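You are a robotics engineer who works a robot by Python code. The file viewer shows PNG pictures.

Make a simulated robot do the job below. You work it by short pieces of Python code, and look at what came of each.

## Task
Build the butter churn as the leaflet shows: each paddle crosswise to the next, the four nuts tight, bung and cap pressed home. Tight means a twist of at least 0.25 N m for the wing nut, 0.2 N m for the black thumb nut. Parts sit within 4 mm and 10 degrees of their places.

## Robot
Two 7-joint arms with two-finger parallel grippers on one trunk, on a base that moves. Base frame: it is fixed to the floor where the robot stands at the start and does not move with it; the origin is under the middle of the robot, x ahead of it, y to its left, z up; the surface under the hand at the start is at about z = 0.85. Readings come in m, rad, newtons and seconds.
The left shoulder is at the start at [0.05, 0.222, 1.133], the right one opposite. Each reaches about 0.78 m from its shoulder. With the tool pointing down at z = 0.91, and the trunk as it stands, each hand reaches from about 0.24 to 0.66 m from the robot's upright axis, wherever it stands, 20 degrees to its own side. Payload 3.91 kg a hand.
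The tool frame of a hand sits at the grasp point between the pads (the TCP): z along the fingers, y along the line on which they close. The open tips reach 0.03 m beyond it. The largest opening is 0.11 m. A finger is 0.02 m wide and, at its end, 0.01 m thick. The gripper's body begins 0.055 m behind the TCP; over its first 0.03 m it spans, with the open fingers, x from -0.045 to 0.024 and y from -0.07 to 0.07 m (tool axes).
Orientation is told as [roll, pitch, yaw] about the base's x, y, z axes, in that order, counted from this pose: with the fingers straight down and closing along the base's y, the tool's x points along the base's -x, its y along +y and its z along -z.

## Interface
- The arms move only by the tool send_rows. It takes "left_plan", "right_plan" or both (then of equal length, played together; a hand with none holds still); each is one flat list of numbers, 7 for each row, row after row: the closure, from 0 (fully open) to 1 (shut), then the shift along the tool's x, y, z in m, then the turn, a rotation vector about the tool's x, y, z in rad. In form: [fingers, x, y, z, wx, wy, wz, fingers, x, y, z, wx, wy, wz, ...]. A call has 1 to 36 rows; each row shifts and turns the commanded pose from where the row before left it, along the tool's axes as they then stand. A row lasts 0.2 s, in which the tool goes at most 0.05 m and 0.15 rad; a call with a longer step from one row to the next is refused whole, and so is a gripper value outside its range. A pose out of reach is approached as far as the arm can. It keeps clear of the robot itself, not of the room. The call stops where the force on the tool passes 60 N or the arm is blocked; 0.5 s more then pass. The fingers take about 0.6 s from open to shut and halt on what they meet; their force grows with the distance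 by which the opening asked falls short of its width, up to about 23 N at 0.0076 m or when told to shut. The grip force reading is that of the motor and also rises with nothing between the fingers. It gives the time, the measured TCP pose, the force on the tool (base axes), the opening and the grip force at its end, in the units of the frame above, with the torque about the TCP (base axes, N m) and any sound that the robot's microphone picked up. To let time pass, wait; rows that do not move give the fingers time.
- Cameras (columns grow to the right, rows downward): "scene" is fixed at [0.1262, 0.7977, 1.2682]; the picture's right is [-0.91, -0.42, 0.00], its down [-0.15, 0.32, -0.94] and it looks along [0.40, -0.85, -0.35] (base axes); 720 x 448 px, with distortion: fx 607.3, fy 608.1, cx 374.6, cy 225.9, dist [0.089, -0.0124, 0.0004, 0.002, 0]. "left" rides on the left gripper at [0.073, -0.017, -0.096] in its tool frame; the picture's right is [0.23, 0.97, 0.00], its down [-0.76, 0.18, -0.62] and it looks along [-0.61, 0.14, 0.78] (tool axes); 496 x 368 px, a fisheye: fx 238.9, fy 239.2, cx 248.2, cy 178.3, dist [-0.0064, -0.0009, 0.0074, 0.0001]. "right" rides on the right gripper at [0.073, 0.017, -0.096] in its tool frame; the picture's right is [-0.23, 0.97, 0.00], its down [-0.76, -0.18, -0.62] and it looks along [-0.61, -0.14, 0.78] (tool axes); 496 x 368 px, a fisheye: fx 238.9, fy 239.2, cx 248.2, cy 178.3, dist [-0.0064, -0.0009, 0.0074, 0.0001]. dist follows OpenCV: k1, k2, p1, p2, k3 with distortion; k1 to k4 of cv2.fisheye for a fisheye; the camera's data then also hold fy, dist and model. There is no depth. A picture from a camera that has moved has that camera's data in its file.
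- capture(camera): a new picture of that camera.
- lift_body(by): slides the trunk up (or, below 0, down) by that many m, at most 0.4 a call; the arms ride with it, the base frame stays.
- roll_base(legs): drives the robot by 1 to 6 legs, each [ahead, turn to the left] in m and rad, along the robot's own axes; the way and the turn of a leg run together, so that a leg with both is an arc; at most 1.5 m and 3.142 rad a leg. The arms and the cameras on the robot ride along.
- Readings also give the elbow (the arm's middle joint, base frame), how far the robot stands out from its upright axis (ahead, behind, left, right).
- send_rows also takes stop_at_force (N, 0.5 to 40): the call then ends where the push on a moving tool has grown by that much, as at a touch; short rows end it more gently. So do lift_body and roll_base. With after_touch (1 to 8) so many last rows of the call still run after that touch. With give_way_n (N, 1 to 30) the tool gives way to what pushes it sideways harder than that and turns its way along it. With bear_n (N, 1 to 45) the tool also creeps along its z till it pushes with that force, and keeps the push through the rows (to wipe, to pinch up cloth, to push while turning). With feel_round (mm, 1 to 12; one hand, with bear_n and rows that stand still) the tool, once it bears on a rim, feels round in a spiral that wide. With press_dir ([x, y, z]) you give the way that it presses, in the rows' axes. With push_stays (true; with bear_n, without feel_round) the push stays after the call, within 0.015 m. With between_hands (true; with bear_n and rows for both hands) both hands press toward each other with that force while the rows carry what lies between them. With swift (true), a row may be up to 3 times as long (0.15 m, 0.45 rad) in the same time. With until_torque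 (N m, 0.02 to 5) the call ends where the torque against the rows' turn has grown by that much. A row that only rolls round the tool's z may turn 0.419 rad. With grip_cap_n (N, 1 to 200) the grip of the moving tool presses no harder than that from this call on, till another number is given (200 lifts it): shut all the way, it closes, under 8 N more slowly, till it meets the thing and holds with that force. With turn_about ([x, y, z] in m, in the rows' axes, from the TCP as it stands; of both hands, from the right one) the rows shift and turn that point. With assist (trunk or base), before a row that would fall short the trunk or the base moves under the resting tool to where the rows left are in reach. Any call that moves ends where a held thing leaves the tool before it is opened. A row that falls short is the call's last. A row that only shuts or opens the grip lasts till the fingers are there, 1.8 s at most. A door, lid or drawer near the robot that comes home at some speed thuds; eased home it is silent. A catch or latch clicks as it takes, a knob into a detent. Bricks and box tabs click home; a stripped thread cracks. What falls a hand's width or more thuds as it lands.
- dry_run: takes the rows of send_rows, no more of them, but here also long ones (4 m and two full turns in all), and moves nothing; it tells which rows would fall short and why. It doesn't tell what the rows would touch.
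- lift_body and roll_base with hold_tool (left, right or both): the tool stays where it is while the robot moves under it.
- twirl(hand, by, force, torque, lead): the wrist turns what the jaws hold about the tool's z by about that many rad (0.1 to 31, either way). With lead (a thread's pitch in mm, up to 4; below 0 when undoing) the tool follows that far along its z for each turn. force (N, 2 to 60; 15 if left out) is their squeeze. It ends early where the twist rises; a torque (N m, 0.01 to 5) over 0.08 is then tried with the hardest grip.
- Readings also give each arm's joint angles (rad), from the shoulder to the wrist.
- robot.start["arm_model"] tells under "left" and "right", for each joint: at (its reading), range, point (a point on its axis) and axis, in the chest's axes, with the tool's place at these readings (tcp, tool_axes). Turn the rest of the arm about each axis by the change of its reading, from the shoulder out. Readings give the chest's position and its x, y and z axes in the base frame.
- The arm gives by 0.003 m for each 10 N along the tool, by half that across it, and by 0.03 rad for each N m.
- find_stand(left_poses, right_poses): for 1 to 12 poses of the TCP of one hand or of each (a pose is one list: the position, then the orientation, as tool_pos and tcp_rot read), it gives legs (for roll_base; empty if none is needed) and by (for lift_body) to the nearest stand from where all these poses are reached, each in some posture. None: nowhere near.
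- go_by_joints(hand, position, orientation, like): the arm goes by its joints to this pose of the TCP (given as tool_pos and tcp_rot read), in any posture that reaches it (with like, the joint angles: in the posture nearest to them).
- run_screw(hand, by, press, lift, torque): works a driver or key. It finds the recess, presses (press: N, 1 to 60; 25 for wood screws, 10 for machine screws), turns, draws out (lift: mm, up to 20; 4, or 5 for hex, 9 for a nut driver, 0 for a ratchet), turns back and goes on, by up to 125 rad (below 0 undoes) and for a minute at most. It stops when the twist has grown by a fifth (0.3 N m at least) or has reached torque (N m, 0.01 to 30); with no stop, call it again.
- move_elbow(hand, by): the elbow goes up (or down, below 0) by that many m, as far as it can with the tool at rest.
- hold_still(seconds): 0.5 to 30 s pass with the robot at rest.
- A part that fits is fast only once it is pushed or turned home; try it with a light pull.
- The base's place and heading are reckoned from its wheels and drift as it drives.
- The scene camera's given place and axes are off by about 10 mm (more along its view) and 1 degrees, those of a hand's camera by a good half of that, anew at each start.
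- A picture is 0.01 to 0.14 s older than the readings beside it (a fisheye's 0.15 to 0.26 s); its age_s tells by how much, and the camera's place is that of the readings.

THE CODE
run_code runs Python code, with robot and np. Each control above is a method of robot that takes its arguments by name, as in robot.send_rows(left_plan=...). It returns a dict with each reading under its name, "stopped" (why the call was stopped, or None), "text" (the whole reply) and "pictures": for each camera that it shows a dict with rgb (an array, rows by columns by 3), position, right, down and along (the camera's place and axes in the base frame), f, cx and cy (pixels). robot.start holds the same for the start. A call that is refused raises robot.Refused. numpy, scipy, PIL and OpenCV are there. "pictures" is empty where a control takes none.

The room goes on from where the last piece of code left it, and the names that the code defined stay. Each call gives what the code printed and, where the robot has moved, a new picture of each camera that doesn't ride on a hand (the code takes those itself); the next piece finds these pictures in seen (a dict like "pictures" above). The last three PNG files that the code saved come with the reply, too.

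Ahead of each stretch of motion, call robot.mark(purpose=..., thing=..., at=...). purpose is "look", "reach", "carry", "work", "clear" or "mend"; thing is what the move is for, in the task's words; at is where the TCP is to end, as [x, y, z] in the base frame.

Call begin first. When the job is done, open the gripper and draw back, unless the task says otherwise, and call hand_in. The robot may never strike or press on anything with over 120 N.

Request:
begin()

```text
The code runs in /workdir/runs/start0.
t: 0.0
left_tool_pos: [0.4443, 0.1419, 1.1872]
left_tcp_rot: [0.0, -0.002, 0.001]
left_force: [0.4, -1.1, -0.1]
left_wrist_torque: [0.01, -0.02, 0.0]
left_grip_width: 0.1101
left_grasp_force: 0.0
left_joint angles: [2.171, 0.522, -1.639, 1.419, -1.082, 1.871, -2.185]
left_elbow: [0.2721, 0.3546, 1.2834]
right_tool_pos: [0.3062, -0.1518, 1.1288]
right_tcp_rot: [0.0, -0.001, -0.001]
right_force: [-0.5, -0.5, -0.3]
right_wrist_torque: [-0.02, -0.02, -0.02]
right_grip_width: 0.11
right_grasp_force: 0.1
right_joint angles: [1.871, 0.77, -1.192, 2.112, -1.054, 1.936, -1.66]
right_elbow: [0.2637, -0.4178, 1.2068]
trunk travel left (down, up): [-0.375, 0.107]
robot x, y, heading: [0.0005, 0.0011, -0.001]
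stands out: [0.491, 0.293, 0.418, 0.483]
chest position: [-0.0, 0.0005, 1.1323]
chest axes: [[1.0, 0.0, 0.0], [0.0, 1.0, 0.0], [0.0, 0.0, 1.0]]
at 0 s; pictures: scene
```

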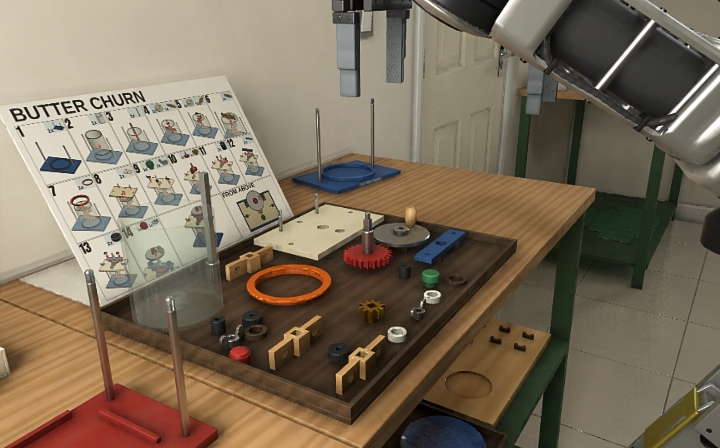

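```python
import numpy as np, cv2, os
from PIL import Image
print(os.getcwd())
print(robot.start.keys())
for k,v in robot.start.items():
    if k not in ('pictures','text'): print(k, v)
pics={}
for c in ['scene','left','right']:
    r=robot.capture(camera=c)
    p=r['pictures'][c]
    pics[c]=p
    print(c,{k:v for k,v in p.items() if k!='rgb'})
    Image.fromarray(p['rgb']).resize((p['rgb'].shape[1]*2,p['rgb'].shape[0]*2),Image.LANCZOS).save(f'{c}0.png')
```

```text
/workdir/runs/start0
dict_keys(['stopped', 'text', 't', 'left_tool_pos', 'left_tcp_rot', 'left_force', 'left_wrist_torque', 'left_grip_width', 'left_grasp_force', 'left_joint angles', 'left_elbow', 'right_tool_pos', 'right_tcp_rot', 'right_force', 'right_wrist_torque', 'right_grip_width', 'right_grasp_force', 'right_joint angles', 'right_elbow', 'trunk travel left (down, up)', 'robot x, y, heading', 'stands out', 'chest position', 'chest axes', 'pictures', 'arm_model'])
stopped None
t 0.0
left_tool_pos [0.4443, 0.1419, 1.1872]
left_tcp_rot [0.0, -0.002, 0.001]
left_force [0.4, -1.1, -0.1]
left_wrist_torque [0.01, -0.02, 0.0]
left_grip_width 0.1101
left_grasp_force 0.0
left_joint angles [2.171, 0.522, -1.639, 1.419, -1.082, 1.871, -2.185]
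left_elbow [0.2721, 0.3546, 1.2834]
right_tool_pos [0.3062, -0.1518, 1.1288]
right_tcp_rot [0.0, -0.001, -0.001]
right_force [-0.5, -0.5, -0.3]
right_wrist_torque [-0.02, -0.02, -0.02]
right_grip_width 0.11
right_grasp_force 0.1
right_joint angles [1.871, 0.77, -1.192, 2.112, -1.054, 1.936, -1.66]
right_elbow [0.2637, -0.4178, 1.2068]
trunk travel left (down, up) [-0.375, 0.107]
robot x, y, heading [0.0005, 0.0011, -0.001]
stands out [0.491, 0.293, 0.418, 0.483]
chest position [-0.0, 0.0005, 1.1323]
chest axes [[1.0, 0.0, 0.0], [0.0, 1.0, 0.0], [0.0, 0.0, 1.0]]
arm_model {'left': {'at': [2.17049, 0.52185, -1.63834, 1.41965, -1.08193, 1.87047, -2.18568], 'range': [[-1.15192, 2.96706], [-0.40143, 2.56563], [-2.56563, 2.56563], [0.03491, 2.51327], [-2.86234, 2.86234], [-2.00713, 2.00713], [-3.00197, 3.00197]], 'point': [[0.05, 0.1578, 0.0], [0.05, 0.2222, 0.0], [0.1139, 0.2667, 0.0437], [0.2719, 0.3533, 0.1501], [0.3355, 0.2939, 0.1864], [0.4435, 0.1411, 0.2444], [0.4436, 0.1411, 0.1894]], 'axis': [[0.0, -1.0, 0.0], [-0.5644, 0.0, 0.8255], [-0.7156, -0.4985, -0.4893], [0.5354, 0.0585, -0.8426], [-0.5513, 0.78, -0.2962], [0.8164, 0.5776, 0.0015], [-0.0018, -0.0001, 1.0]], 'slides': [False, False, False, False, False, False, False], 'tcp': [0.4438, 0.1411, 0.0544], 'tool_axes': [[-1.0, -0.0009, -0.0018], [-0.0009, 1.0, 0.0001], [0.0018, 0.0001, -1.0]]}, 'right': {'at': [1.87029, 0.76986, -1.19258, 2.11202, -1.05366, 1.93557, -1.65946], 'range': [[-1.15192, 2.96706], [-0.40143, 2.56563], [-2.56563, 2.56563], [0.03491, 2.51327], [-2.86234, 2.86234], [-2.00713, 2.00713], [-3.00197, 3.00197]], 'point': [[0.05, -0.1578, 0.0], [0.05, -0.2222, 0.0], [0.1113, -0.2844, 0.0189], [0.2644, -0.416, 0.0739], [0.289, -0.3353, 0.116], [0.3052, -0.1531, 0.1859], [0.3052, -0.1531, 0.1309]], 'axis':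 [[0.0, -1.0, 0.0], [0.295, 0.0, -0.9555], [0.6861, -0.696, 0.2118], [-0.5198, -0.2652, 0.8121], [0.0828, 0.9305, 0.3569], [-0.9961, 0.0886, 0.0002], [-0.0002, 0.0001, -1.0]], 'slides': [False, False, False, False, False, False, False], 'tcp': [0.3052, -0.1531, -0.0041], 'tool_axes': [[-1.0, 0.0001, 0.0002], [0.0001, 1.0, 0.0001], [-0.0002, 0.0001, -1.0]]}}
scene {'position': array([0.1262, 0.7977, 1.2682]), 'right': array([-0.9065, -0.4221,  0.    ]), 'down': array([-0.1478,  0.3175, -0.9367]), 'along': array([ 0.3954, -0.8491, -0.3503]), 'f': 607.3, 'cx': 374.6, 'cy': 225.9, 'fy': 608.1, 'dist': array([ 0.089 , -0.0124,  0.0004,  0.002 ,  0.    ]), 'model': 'radial', 'age_s': 0.041}
left {'position': array([0.3693, 0.1254, 1.2827]), 'right': array([-0.2288,  0.9734, -0.    ]), 'down': array([0.7605, 0.1787, 0.6242]), 'along': array([ 0.6077,  0.1427, -0.7812]), 'f': 238.9, 'cx': 248.2, 'cy': 178.3, 'fy': 239.2, 'dist': array([-0.0064, -0.0009,  0.0074,  0.0001]), 'model': 'fisheye', 'age_s': 0.183}
right {'position': array([ 0.2324, -0.1366,  1.2263]), 'right': array([2.267e-01, 9.739e-01, 3.000e-04]), 'down': array([ 0.7608, -0.1773,  0.6243]), 'along': array([ 0.6081, -0.1413, -0.7812]), 'f': 238.9, 'cx': 248.2, 'cy': 178.3, 'fy': 239.2, 'dist': array([-0.0064, -0.0009,  0.0074,  0.0001]), 'model': 'fisheye', 'age_s': 0.186}
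at 0 s; pictures: scene0.png, left0.png, right0.png
```

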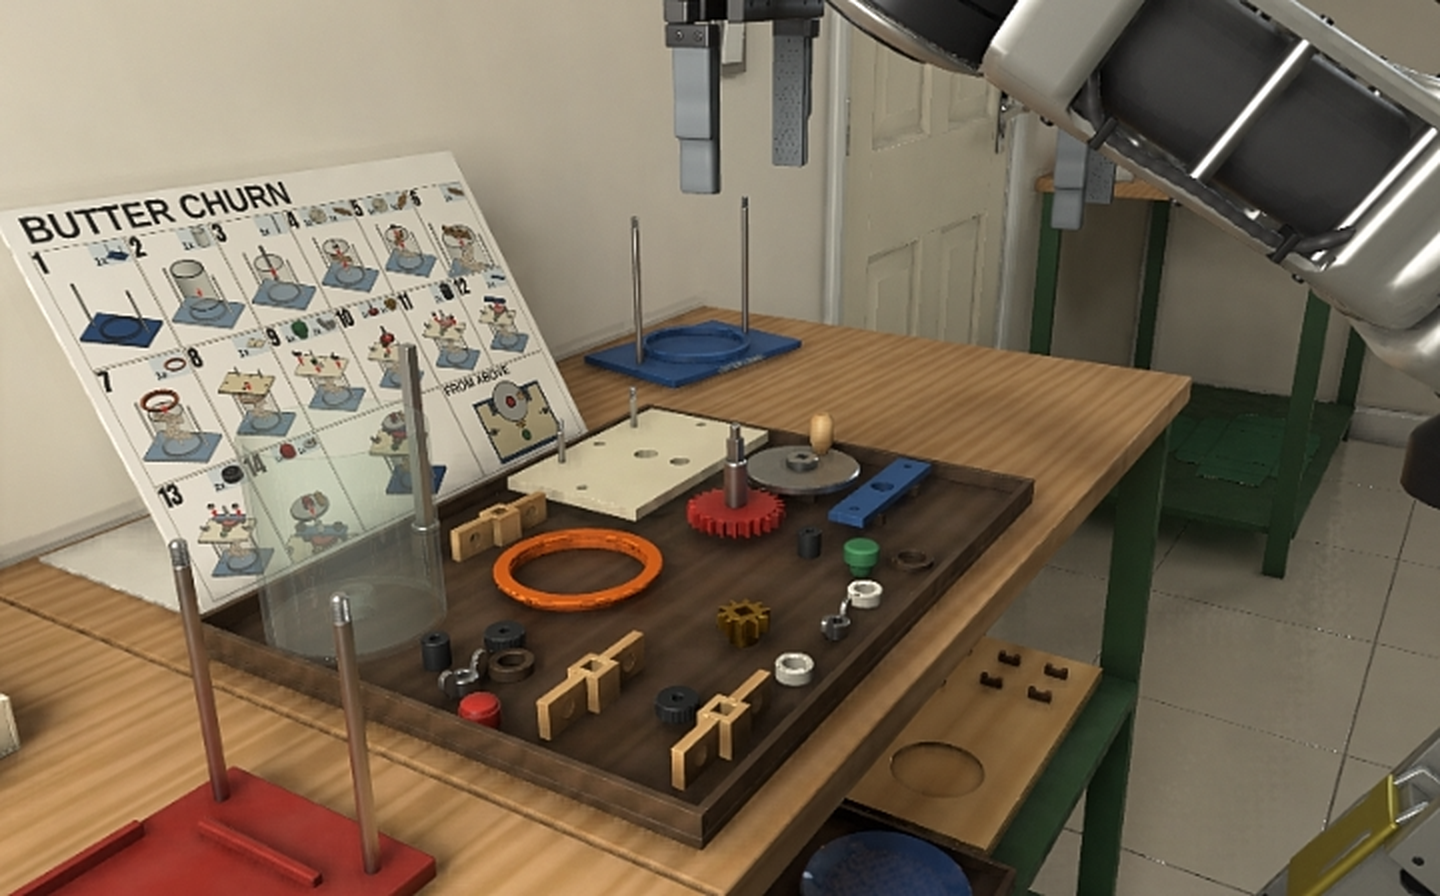

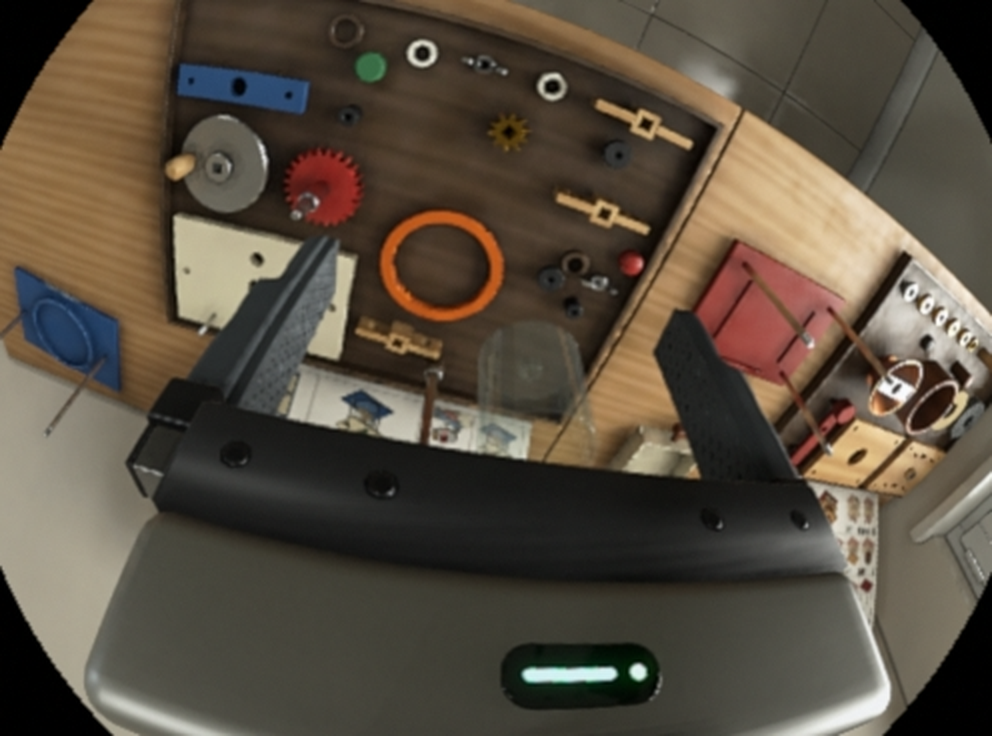

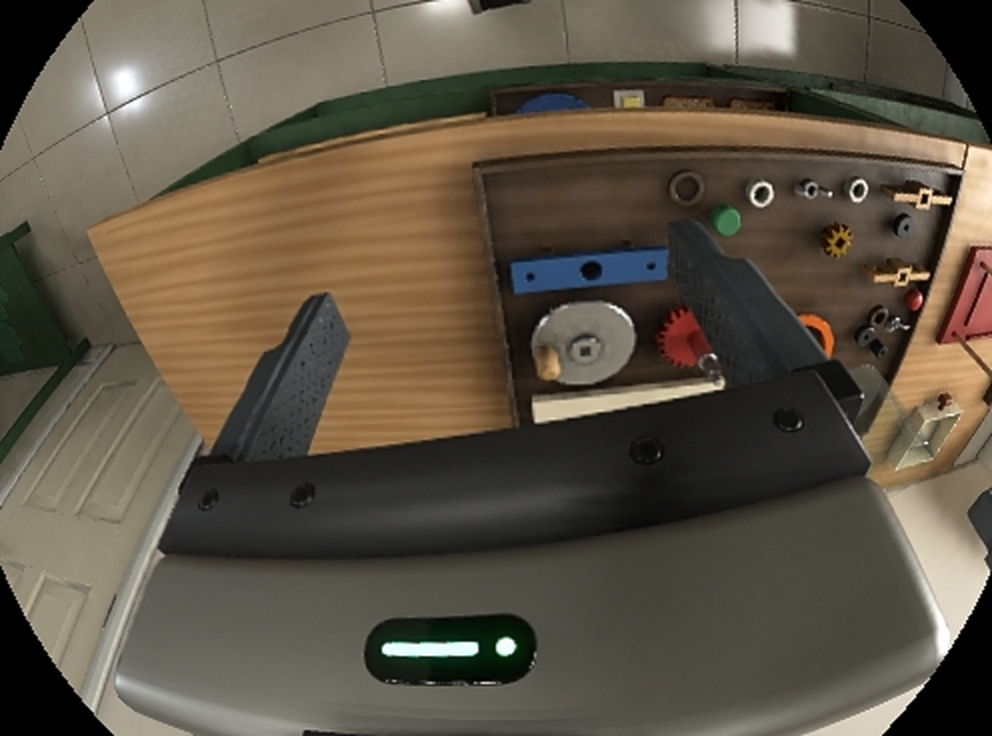

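```python
def avg(cam,n=8):
    ims=[];
    for i in range(n):
        p=robot.capture(camera=cam)['pictures'][cam]; ims.append(p['rgb'].astype(np.float32))
    p=dict(p); p['rgb']=np.clip(np.mean(ims,0),0,255).astype(np.uint8); return p
S0=avg('scene',12); L0=avg('left',8); R0=avg('right',8)
def crop(p,x0,y0,x1,y1,s,name):
    im=p['rgb'] if isinstance(p,dict) else p
    c=cv2.resize(im[y0:y1,x0:x1],None,fx=s,fy=s,interpolation=cv2.INTER_CUBIC)
    Image.fromarray(c).save(name)
crop(S0,0,70,300,320,5,'a.png')
src=np.float32([[0,105],[226,76],[292,218],[101,306]])
W,H=1500,1200
M=cv2.getPerspectiveTransform(src,np.float32([[0,0],[W,0],[W,H],[0,H]]))
Image.fromarray(cv2.warpPerspective(S0['rgb'],M,(W,H),flags=cv2.INTER_LANCZOS4)).save('b.png')
crop(S0,90,160,530,430,3.5,'c.png')
```

```text
at 0 s; pictures: a.png, b.png, c.png
```

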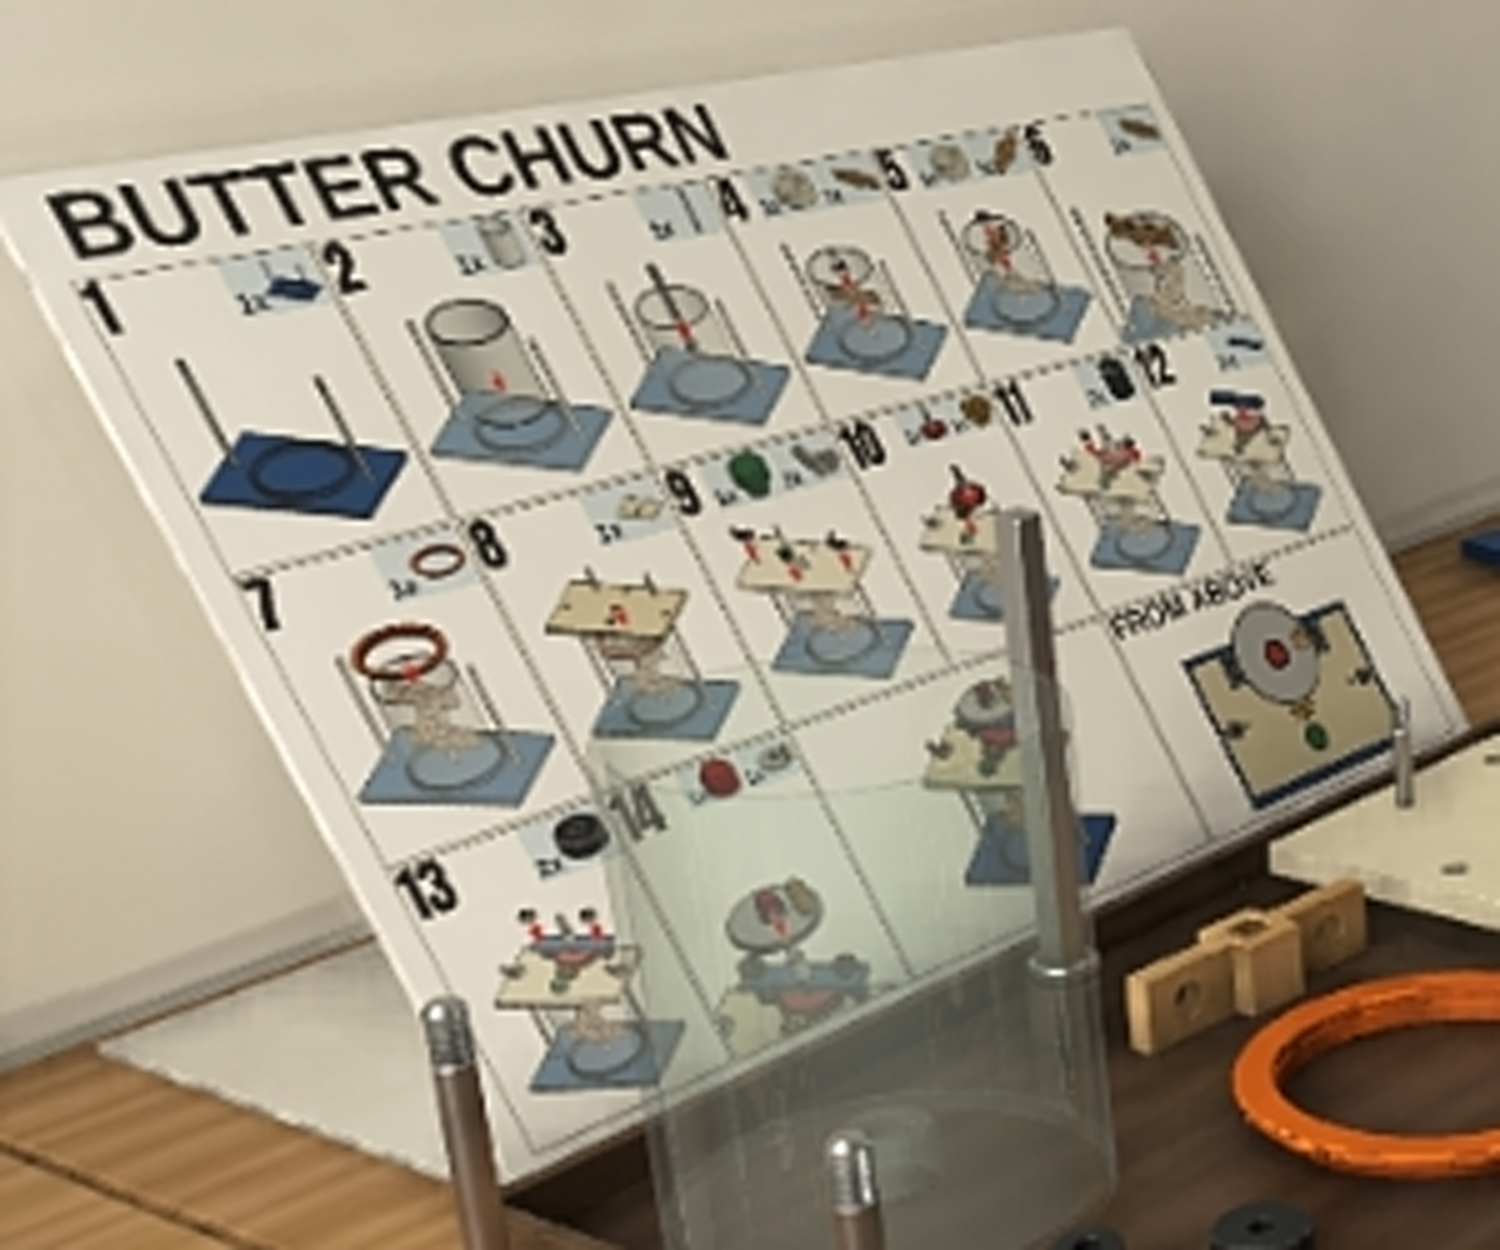

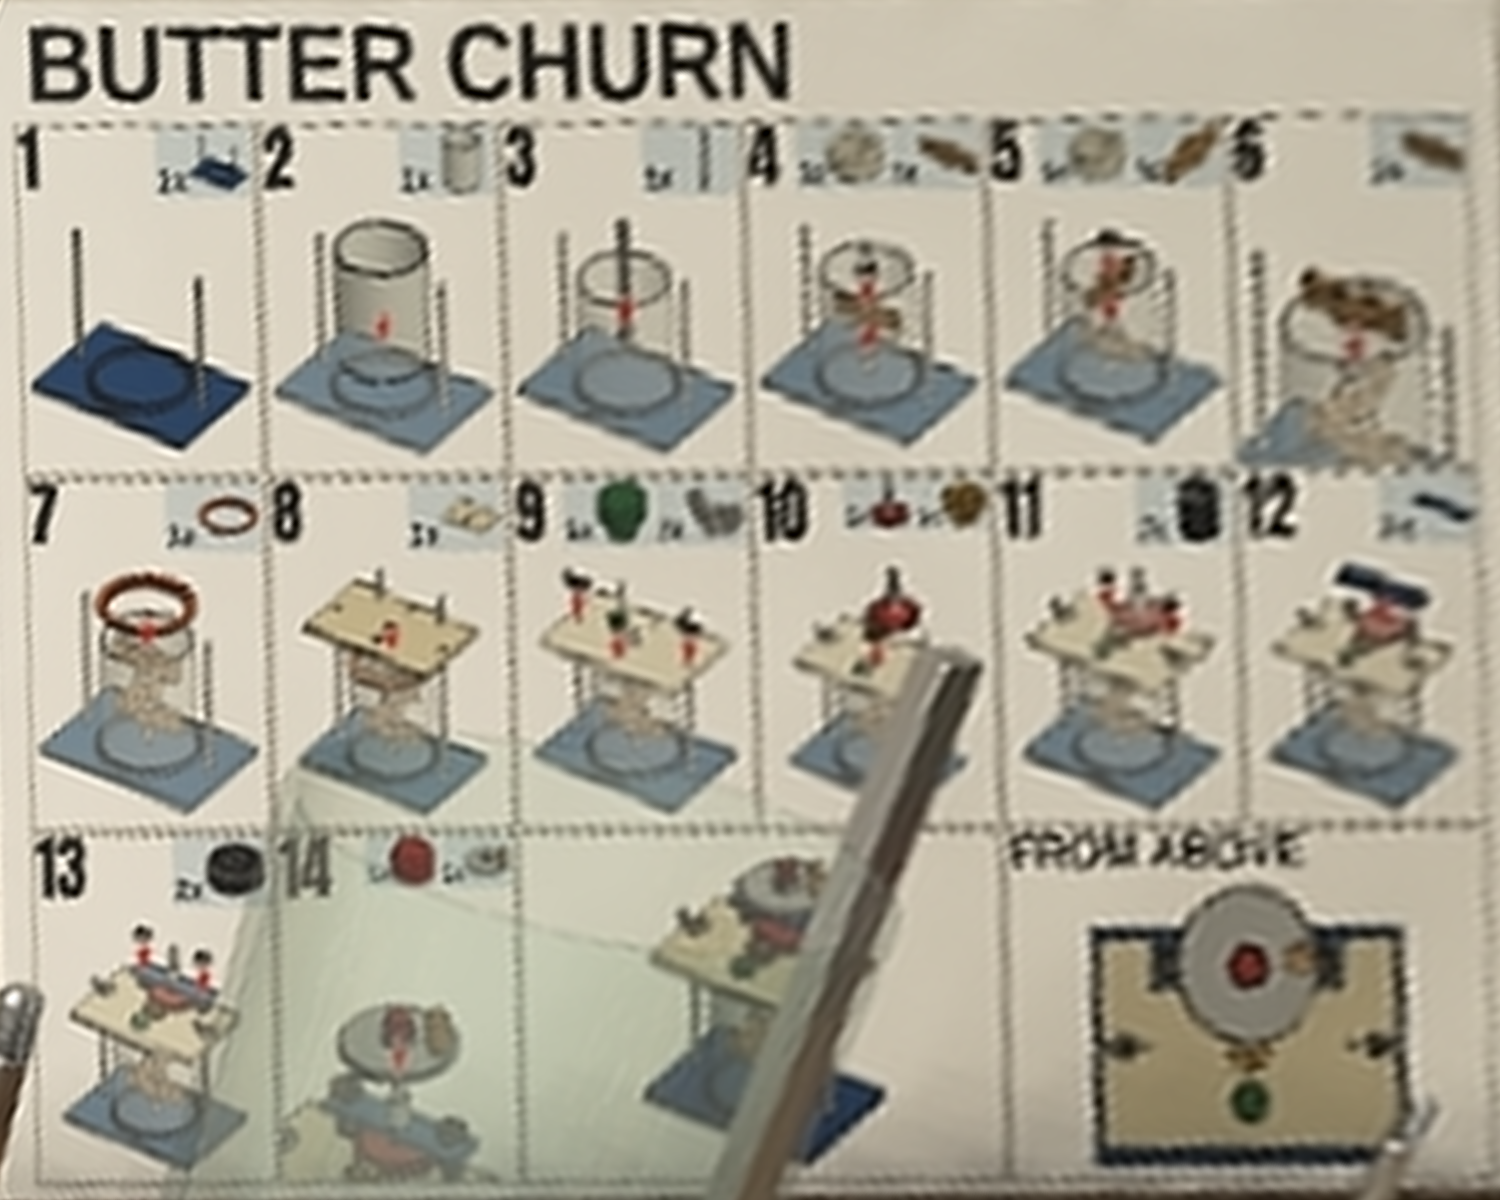

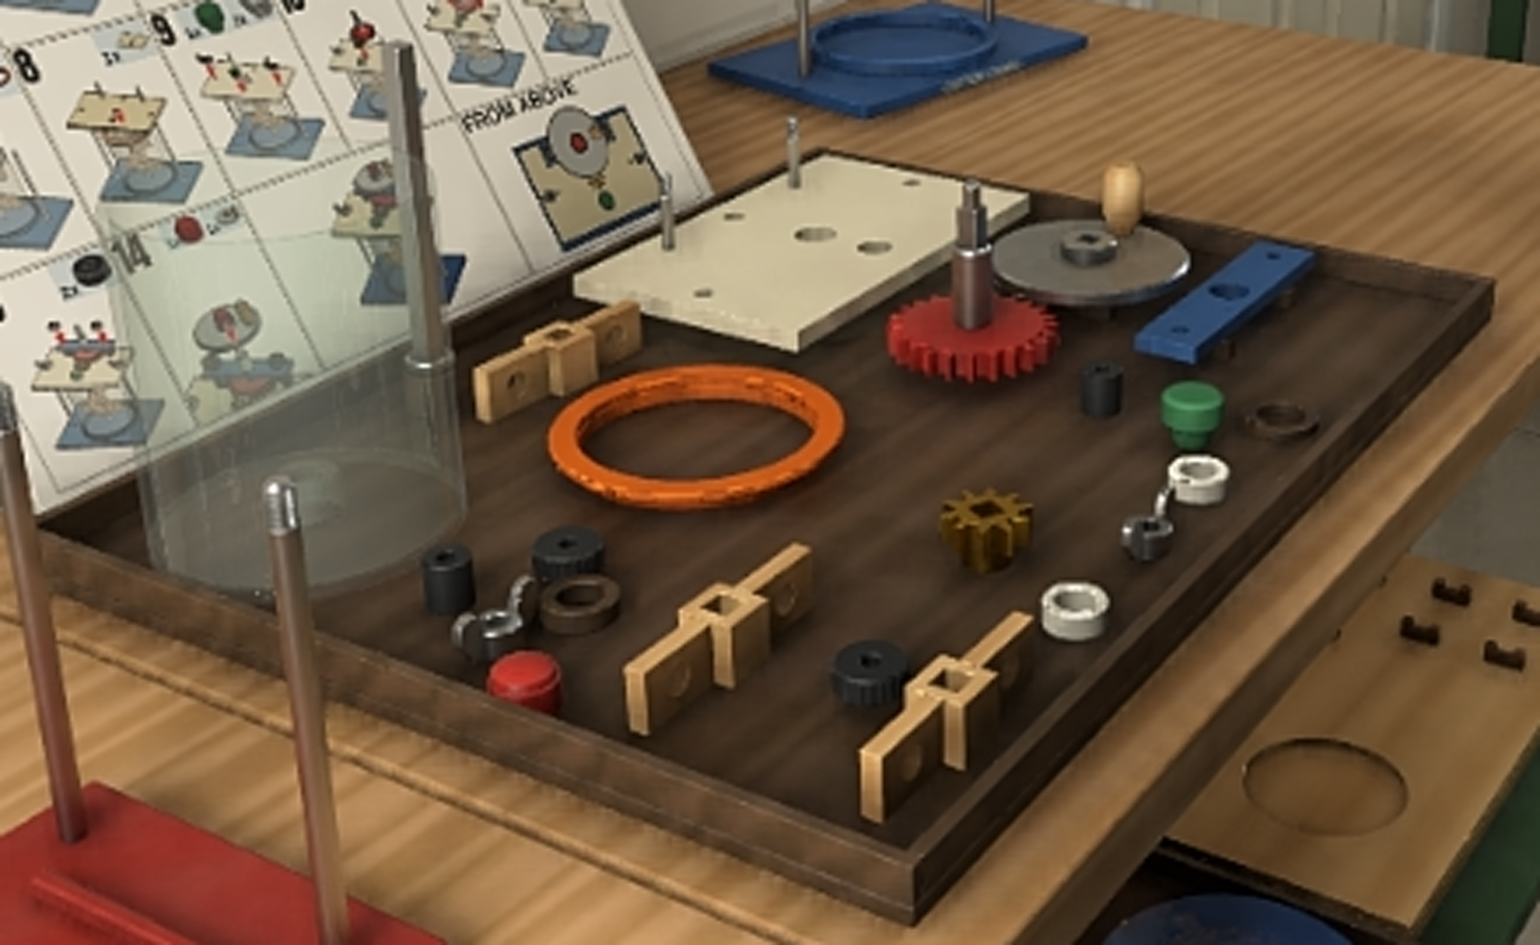

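```python
from scipy.spatial.transform import Rotation as Rot
from scipy.optimize import least_squares
np.set_printoptions(precision=4,suppress=True,linewidth=160)
def Kof(p): return np.array([[p['f'],0,p['cx']],[0,p['fy'],p['cy']],[0,0,1.]])
def Rof(p):
    R=np.array([p['right'],p['down'],p['along']]).T
    u,s,vt=np.linalg.svd(R); return u@vt
def camray(p,uv):
    uv=np.array(uv,float).reshape(-1,1,2)
    if p['model']=='fisheye':
        x=(uv[:,0,0]-p['cx'])/p['f']; y=(uv[:,0,1]-p['cy'])/p['fy']; td=np.hypot(x,y); th=td.copy(); k=p['dist']
        for i in range(10):
            f=th*(1+k[0]*th**2+k[1]*th**4+k[2]*th**6+k[3]*th**8)-td
            df=1+3*k[0]*th**2+5*k[1]*th**4+7*k[2]*th**6+9*k[3]*th**8
            th-=f/df
        s=np.sin(th)/np.maximum(td,1e-9)
        d=np.stack([x*s,y*s,np.cos(th)],1)
    else:
        n=cv2.undistortPoints(uv,Kof(p),np.array(p['dist']))[:,0]
        d=np.c_[n,np.ones(len(n))]; d/=np.linalg.norm(d,axis=1)[:,None]
    return d
def ray(p,uv): return camray(p,uv)@Rof(p).T
def camproj(p,c):
    if p['model']=='fisheye':
        r=np.hypot(c[:,0],c[:,1]); th=np.arctan2(r,c[:,2]); k=p['dist']
        td=th*(1+k[0]*th**2+k[1]*th**4+k[2]*th**6+k[3]*th**8); s=td/np.maximum(r,1e-12)
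        return np.stack([p['cx']+p['f']*c[:,0]*s,p['cy']+p['fy']*c[:,1]*s],1)
    x=c[:,0]/c[:,2]; y=c[:,1]/c[:,2]; k1,k2,p1,p2,k3=p['dist']; r2=x*x+y*y
    g=1+k1*r2+k2*r2*r2+k3*r2**3
    xd=x*g+2*p1*x*y+p2*(r2+2*x*x); yd=y*g+p1*(r2+2*y*y)+2*p2*x*y
    return np.stack([p['cx']+p['f']*xd,p['cy']+p['fy']*yd],1)
def proj(p,X):
    X=np.array(X,float).reshape(-1,3); return camproj(p,(X-p['position'])@Rof(p))
def onz(p,uv,z):
    d=ray(p,uv); t=(z-p['position'][2])/d[:,2]; o=p['position']+d*t[:,None]
    return o[0] if len(o)==1 else o
def tri(obs):
    A=np.zeros((3,3)); b=np.zeros(3)
    for p,uv in obs:
        d=ray(p,uv)[0]; Mx=np.eye(3)-np.outer(d,d); A+=Mx; b+=Mx@p['position']
    X=np.linalg.solve(A,b)
    return X,[np.round(proj(p,X)[0]-uv,1) for p,uv in obs]
def ortho(p,z,x0,x1,y0,y1,res=0.0005,grid=0.05):
    # picture up = +x, picture left = +y
    xs=np.arange(x1,x0,-res); ys=np.arange(y1,y0,-res)
    Xg,Yg=np.meshgrid(xs,ys,indexing='ij')
    uv=proj(p,np.stack([Xg.ravel(),Yg.ravel(),np.full(Xg.size,z)],1)).reshape(Xg.shape+(2,)).astype(np.float32)
    im=cv2.remap(p['rgb'],uv[...,0],uv[...,1],cv2.INTER_CUBIC).copy()
    if grid:
        for x in np.arange(np.ceil(x0/grid)*grid,x1,grid):
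            r=int(round((x1-x)/res)); cv2.line(im,(0,r),(12,r),(0,255,255),1); cv2.putText(im,f'{x:.3f}',(14,r+4),0,0.4,(0,255,255),1)
            for y in np.arange(np.ceil(y0/grid)*grid,y1,grid):
                c=int(round((y1-y)/res)); cv2.drawMarker(im,(c,r),(0,255,255),cv2.MARKER_CROSS,5,1)
        for y in np.arange(np.ceil(y0/grid)*grid,y1,grid):
            c=int(round((y1-y)/res)); cv2.line(im,(c,0),(c,12),(0,255,255),1); cv2.putText(im,f'{y:.3f}',(c-18,24),0,0.4,(0,255,255),1)
    return im
def save(im,n): Image.fromarray(im).save(n)
save(ortho(S0,0.86,0.25,0.85,-0.65,0.55,0.0008),'a.png')
save(ortho(L0,0.86,0.25,0.85,-0.65,0.55,0.0008),'b.png')
save(ortho(R0,0.86,0.25,0.85,-0.65,0.55,0.0008),'c.png')
```

```text
at 0 s; pictures: a.png, b.png, c.png
```

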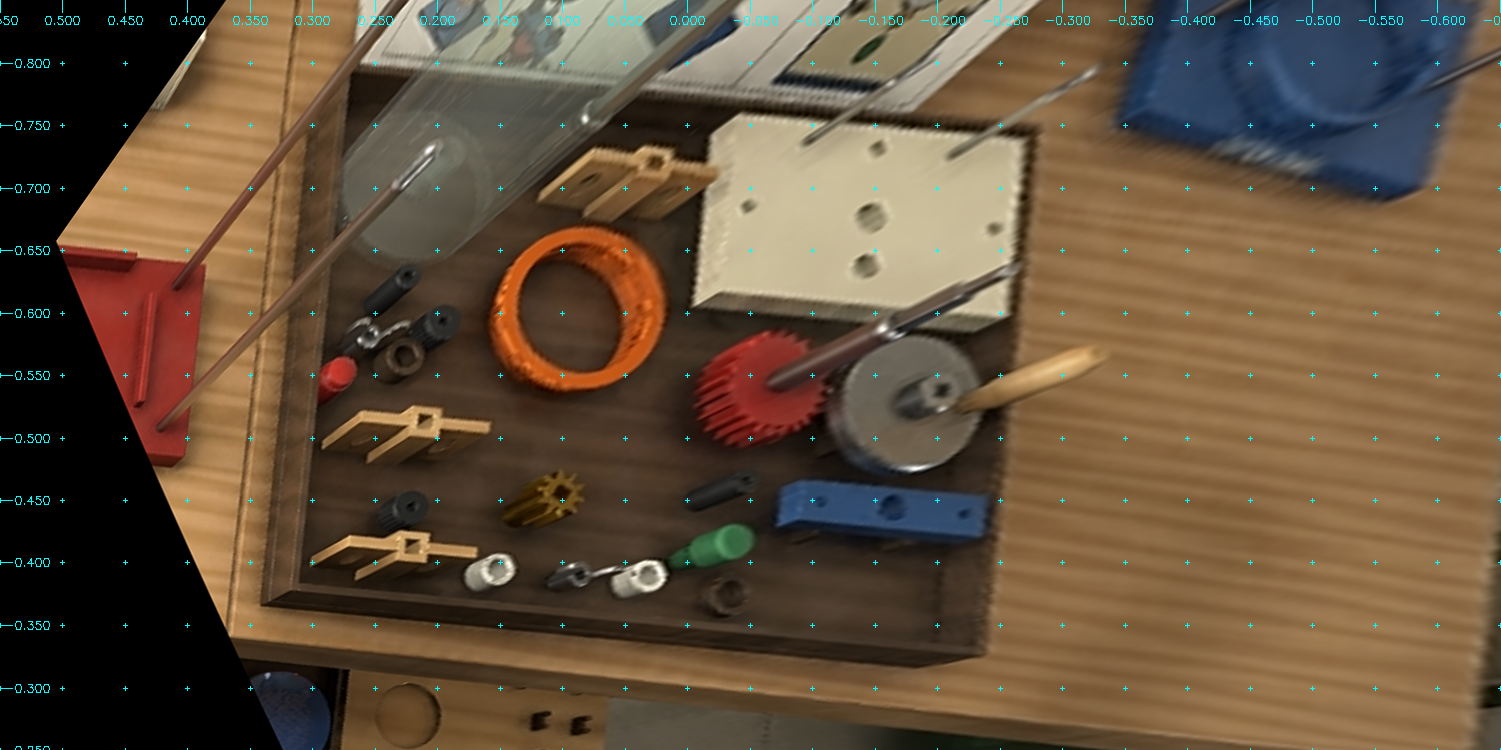

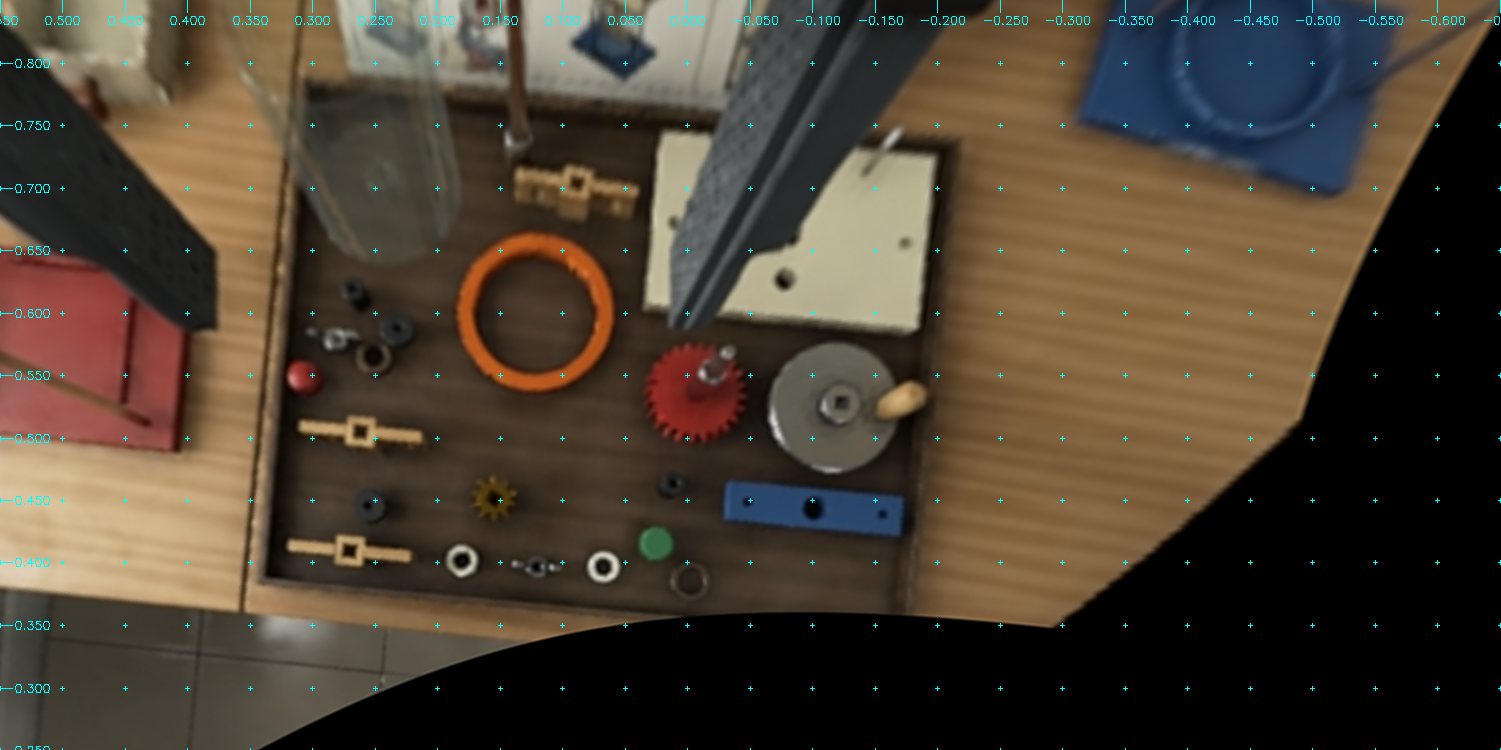

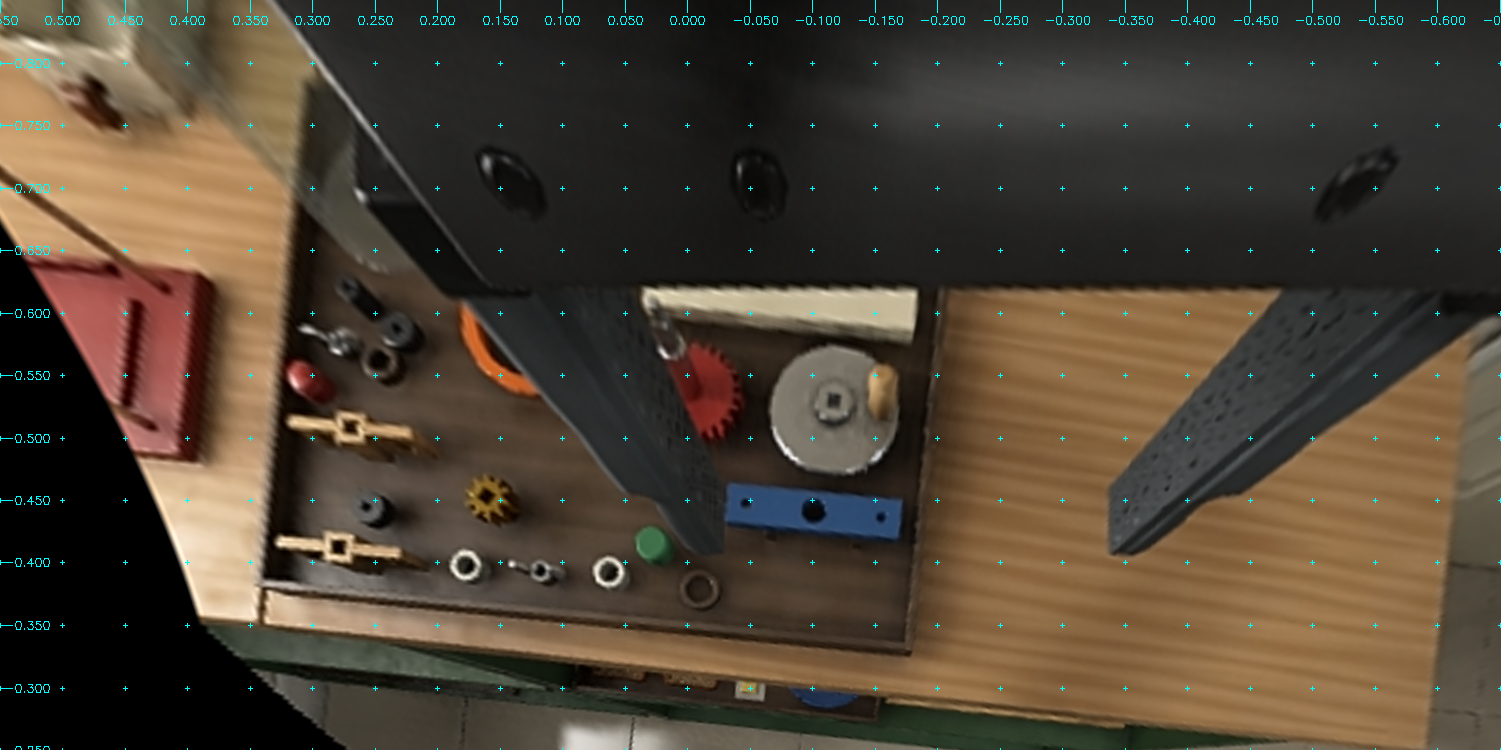

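```python
def fs(**k):
    try:
        r=robot.find_stand(**k); print(k,'->',r['text'])
    except Exception as e: print(k,'ERR',e)
fs(right_poses=[[0.80,-0.45,0.95,0,0,0]])
fs(right_poses=[[0.80,-0.45,1.10,0,0,0]])
fs(right_poses=[[0.72,-0.45,0.95,0,0,0]])
fs(right_poses=[[0.68,-0.22,0.95,0,0,0]])
fs(right_poses=[[0.72,-0.22,0.95,0,0,0]])
fs(right_poses=[[0.76,-0.22,0.95,0,0,0]])
fs(left_poses=[[0.73,0.135,1.0,0,0,0]])
fs(left_poses=[[0.69,0.245,1.0,0,0,0]])
fs(right_poses=[[0.80,-0.37,0.95,0,-1.2,0]])
fs(right_poses=[[0.80,-0.45,0.95,0,0,0],[0.69,0.245,1.0,0,0,0]])
crop(S0,480,180,720,448,4,'a.png')
crop(S0,280,85,420,205,8,'b.png')
crop(L0,0,110,100,230,8,'c.png')
```

```text
{'right_poses': [[0.8, -0.45, 0.95, 0, 0, 0]]} -> legs: [[0.0, -1.077], [1.1074, 0.0], [0.0, 2.648]]
by: 0.0
{'right_poses': [[0.8, -0.45, 1.1, 0, 0, 0]]} -> legs: [[0.0, -1.077], [1.1074, 0.0], [0.0, 2.648]]
by: 0.1
{'right_poses': [[0.72, -0.45, 0.95, 0, 0, 0]]} -> legs: [[0.0, -1.138], [1.0738, 0.0], [0.0, 2.709]]
by: 0.0
{'right_poses': [[0.68, -0.22, 0.95, 0, 0, 0]]} -> legs: [[0.0, -1.571], [0.075, 0.0], [0.0, 2.618]]
by: 0.0
{'right_poses': [[0.72, -0.22, 0.95, 0, 0, 0]]} -> legs: [[0.0, -1.571], [0.075, 0.0], [0.0, 2.618]]
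by: 0.0
{'right_poses': [[0.76, -0.22, 0.95, 0, 0, 0]]} -> legs: [[0.0, -1.571], [0.075, 0.0], [0.0, 2.618]]
by: 0.0
{'left_poses': [[0.73, 0.135, 1.0, 0, 0, 0]]} -> legs: [[0.0, -1.047]]
by: 0.0
{'left_poses': [[0.69, 0.245, 1.0, 0, 0, 0]]} -> legs: [[0.0, -1.571], [-0.15, 0.0], [0.0, 0.524]]
by: 0.0
{'right_poses': [[0.8, -0.37, 0.95, 0, -1.2, 0]]} -> legs: [[0.0, -1.571], [0.075, 0.0], [0.0, 2.094]]
by: -0.1
{'right_poses': [[0.8, -0.45, 0.95, 0, 0, 0], [0.69, 0.245, 1.0, 0, 0, 0]]} -> legs: None
by: None
at 0 s; pictures: scene, a.png, b.png, c.png
```

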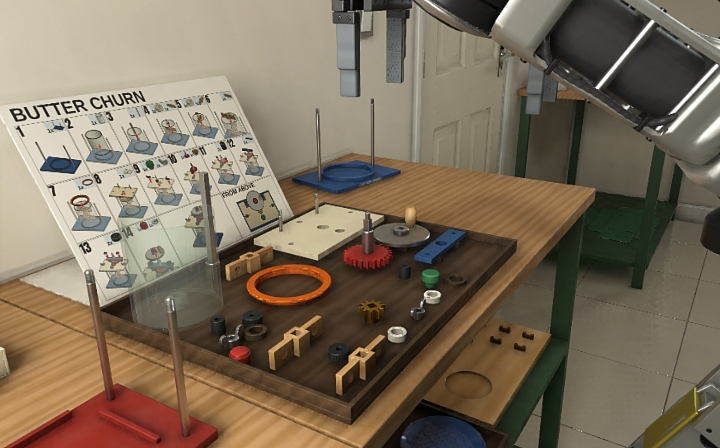

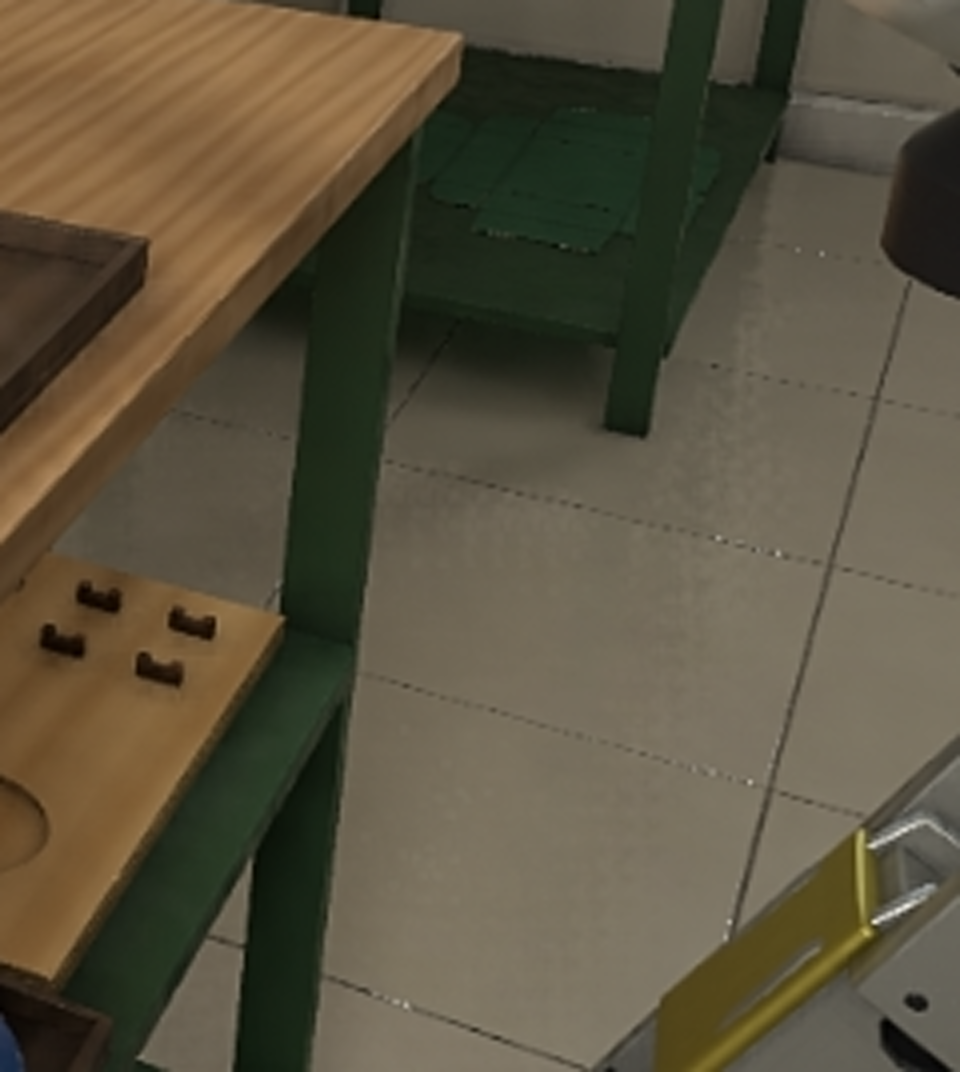

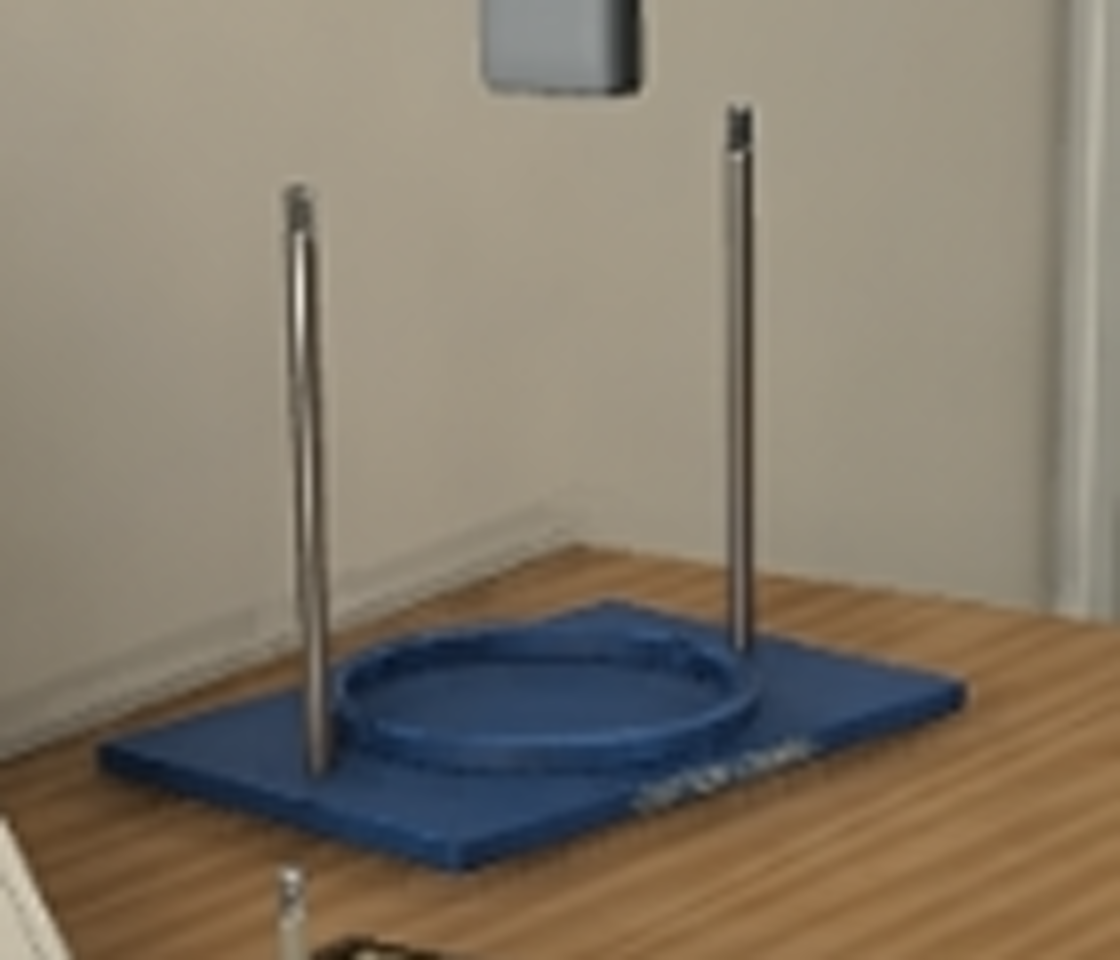

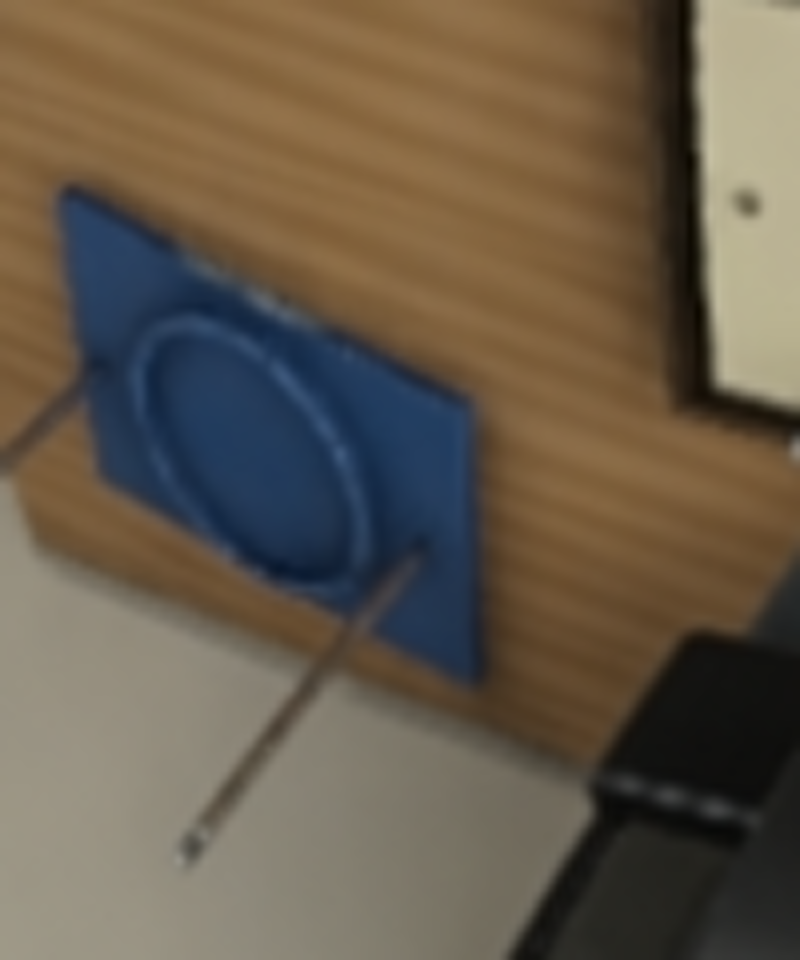

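```python
import time
def stand_of(r):
    if r.get('legs') is None: return None
    x=y=h=0
    for a,t in r['legs']:
        x+=a*np.cos(h); y+=a*np.sin(h); h+=t
    return (round(x,3),round(y,3),round(np.degrees(h)),r['by'])
t0=time.time()
for hand in ['right','left']:
  for x in [0.60,0.66,0.72,0.78]:
    out=[]
    for y in [-0.4,-0.25,-0.1,0.05,0.2,0.35]:
        r=robot.find_stand(**{hand+'_poses':[[x,y,0.95,0,0,0]]})
        out.append(stand_of(r))
    print(hand,x,out)
print(time.time()-t0)
```

```text
right 0.6 [(np.float64(-0.0), np.float64(-0.075), 30, 0.0), (np.float64(0.0), np.float64(0.0), 30, 0.0), (np.float64(0.0), np.float64(0.0), 30, 0.0), (np.float64(0.0), np.float64(0.075), 30, 0.0), (np.float64(0.0), np.float64(0.0), 60, 0.0), (np.float64(0.0), np.float64(0.15), 60, 0.0)]
right 0.66 [(np.float64(-0.0), np.float64(-0.075), 30, 0.0), (np.float64(-0.0), np.float64(-0.075), 60, 0.0), (np.float64(0.0), np.float64(0.0), 60, 0.0), (np.float64(0.0), np.float64(0.0), 60, 0.0), (np.float64(0.0), np.float64(0.15), 60, 0.0), (np.float64(0.0), np.float64(0.3), 60, 0.0)]
right 0.72 [None, (np.float64(-0.0), np.float64(-0.075), 60, 0.0), (np.float64(0.0), np.float64(0.0), 60, 0.0), (np.float64(0.0), np.float64(0.075), 60, 0.0), (np.float64(0.0), np.float64(0.225), 60, 0.0), (np.float64(0.075), np.float64(0.6), 60, 0.0)]
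right 0.78 [None, None, None, None, None, (np.float64(0.075), np.float64(0.6), 60, 0.0)]
left 0.6 [(np.float64(-0.0), np.float64(-0.075), -90, 0.0), (np.float64(-0.0), np.float64(-0.075), -60, 0.0), (np.float64(0.0), np.float64(0.0), -60, 0.0), (np.float64(0.0), np.float64(0.0), -30, 0.0), (np.float64(0.0), np.float64(0.0), -30, 0.0), (np.float64(0.0), np.float64(0.075), -30, 0.0)]
left 0.66 [(np.float64(0.3), np.float64(-0.975), 0, 0.0), (np.float64(-0.0), np.float64(-0.075), -90, 0.0), (np.float64(0.0), np.float64(0.0), -60, 0.0), (np.float64(0.0), np.float64(0.0), -60, 0.0), (np.float64(0.0), np.float64(0.0), -60, 0.0), (np.float64(0.0), np.float64(0.15), -60, 0.0)]
left 0.72 [(np.float64(0.375), np.float64(-0.975), 0, 0.0), (np.float64(-0.0), np.float64(-0.075), -90, 0.0), (np.float64(-0.0), np.float64(-0.075), -60, 0.0), (np.float64(0.0), np.float64(0.0), -60, 0.0), (np.float64(0.0), np.float64(0.075), -60, 0.0), (np.float64(0.0), np.float64(0.225), -60, 0.0)]
left 0.78 [(np.float64(0.45), np.float64(-0.975), 0, 0.0), (np.float64(0.525), np.float64(-0.975), 0, 0.0), None, None, None, (np.float64(0.075), np.float64(0.6), -90, 0.0)]
26.75174379348755
at 0 s; pictures: scene
```

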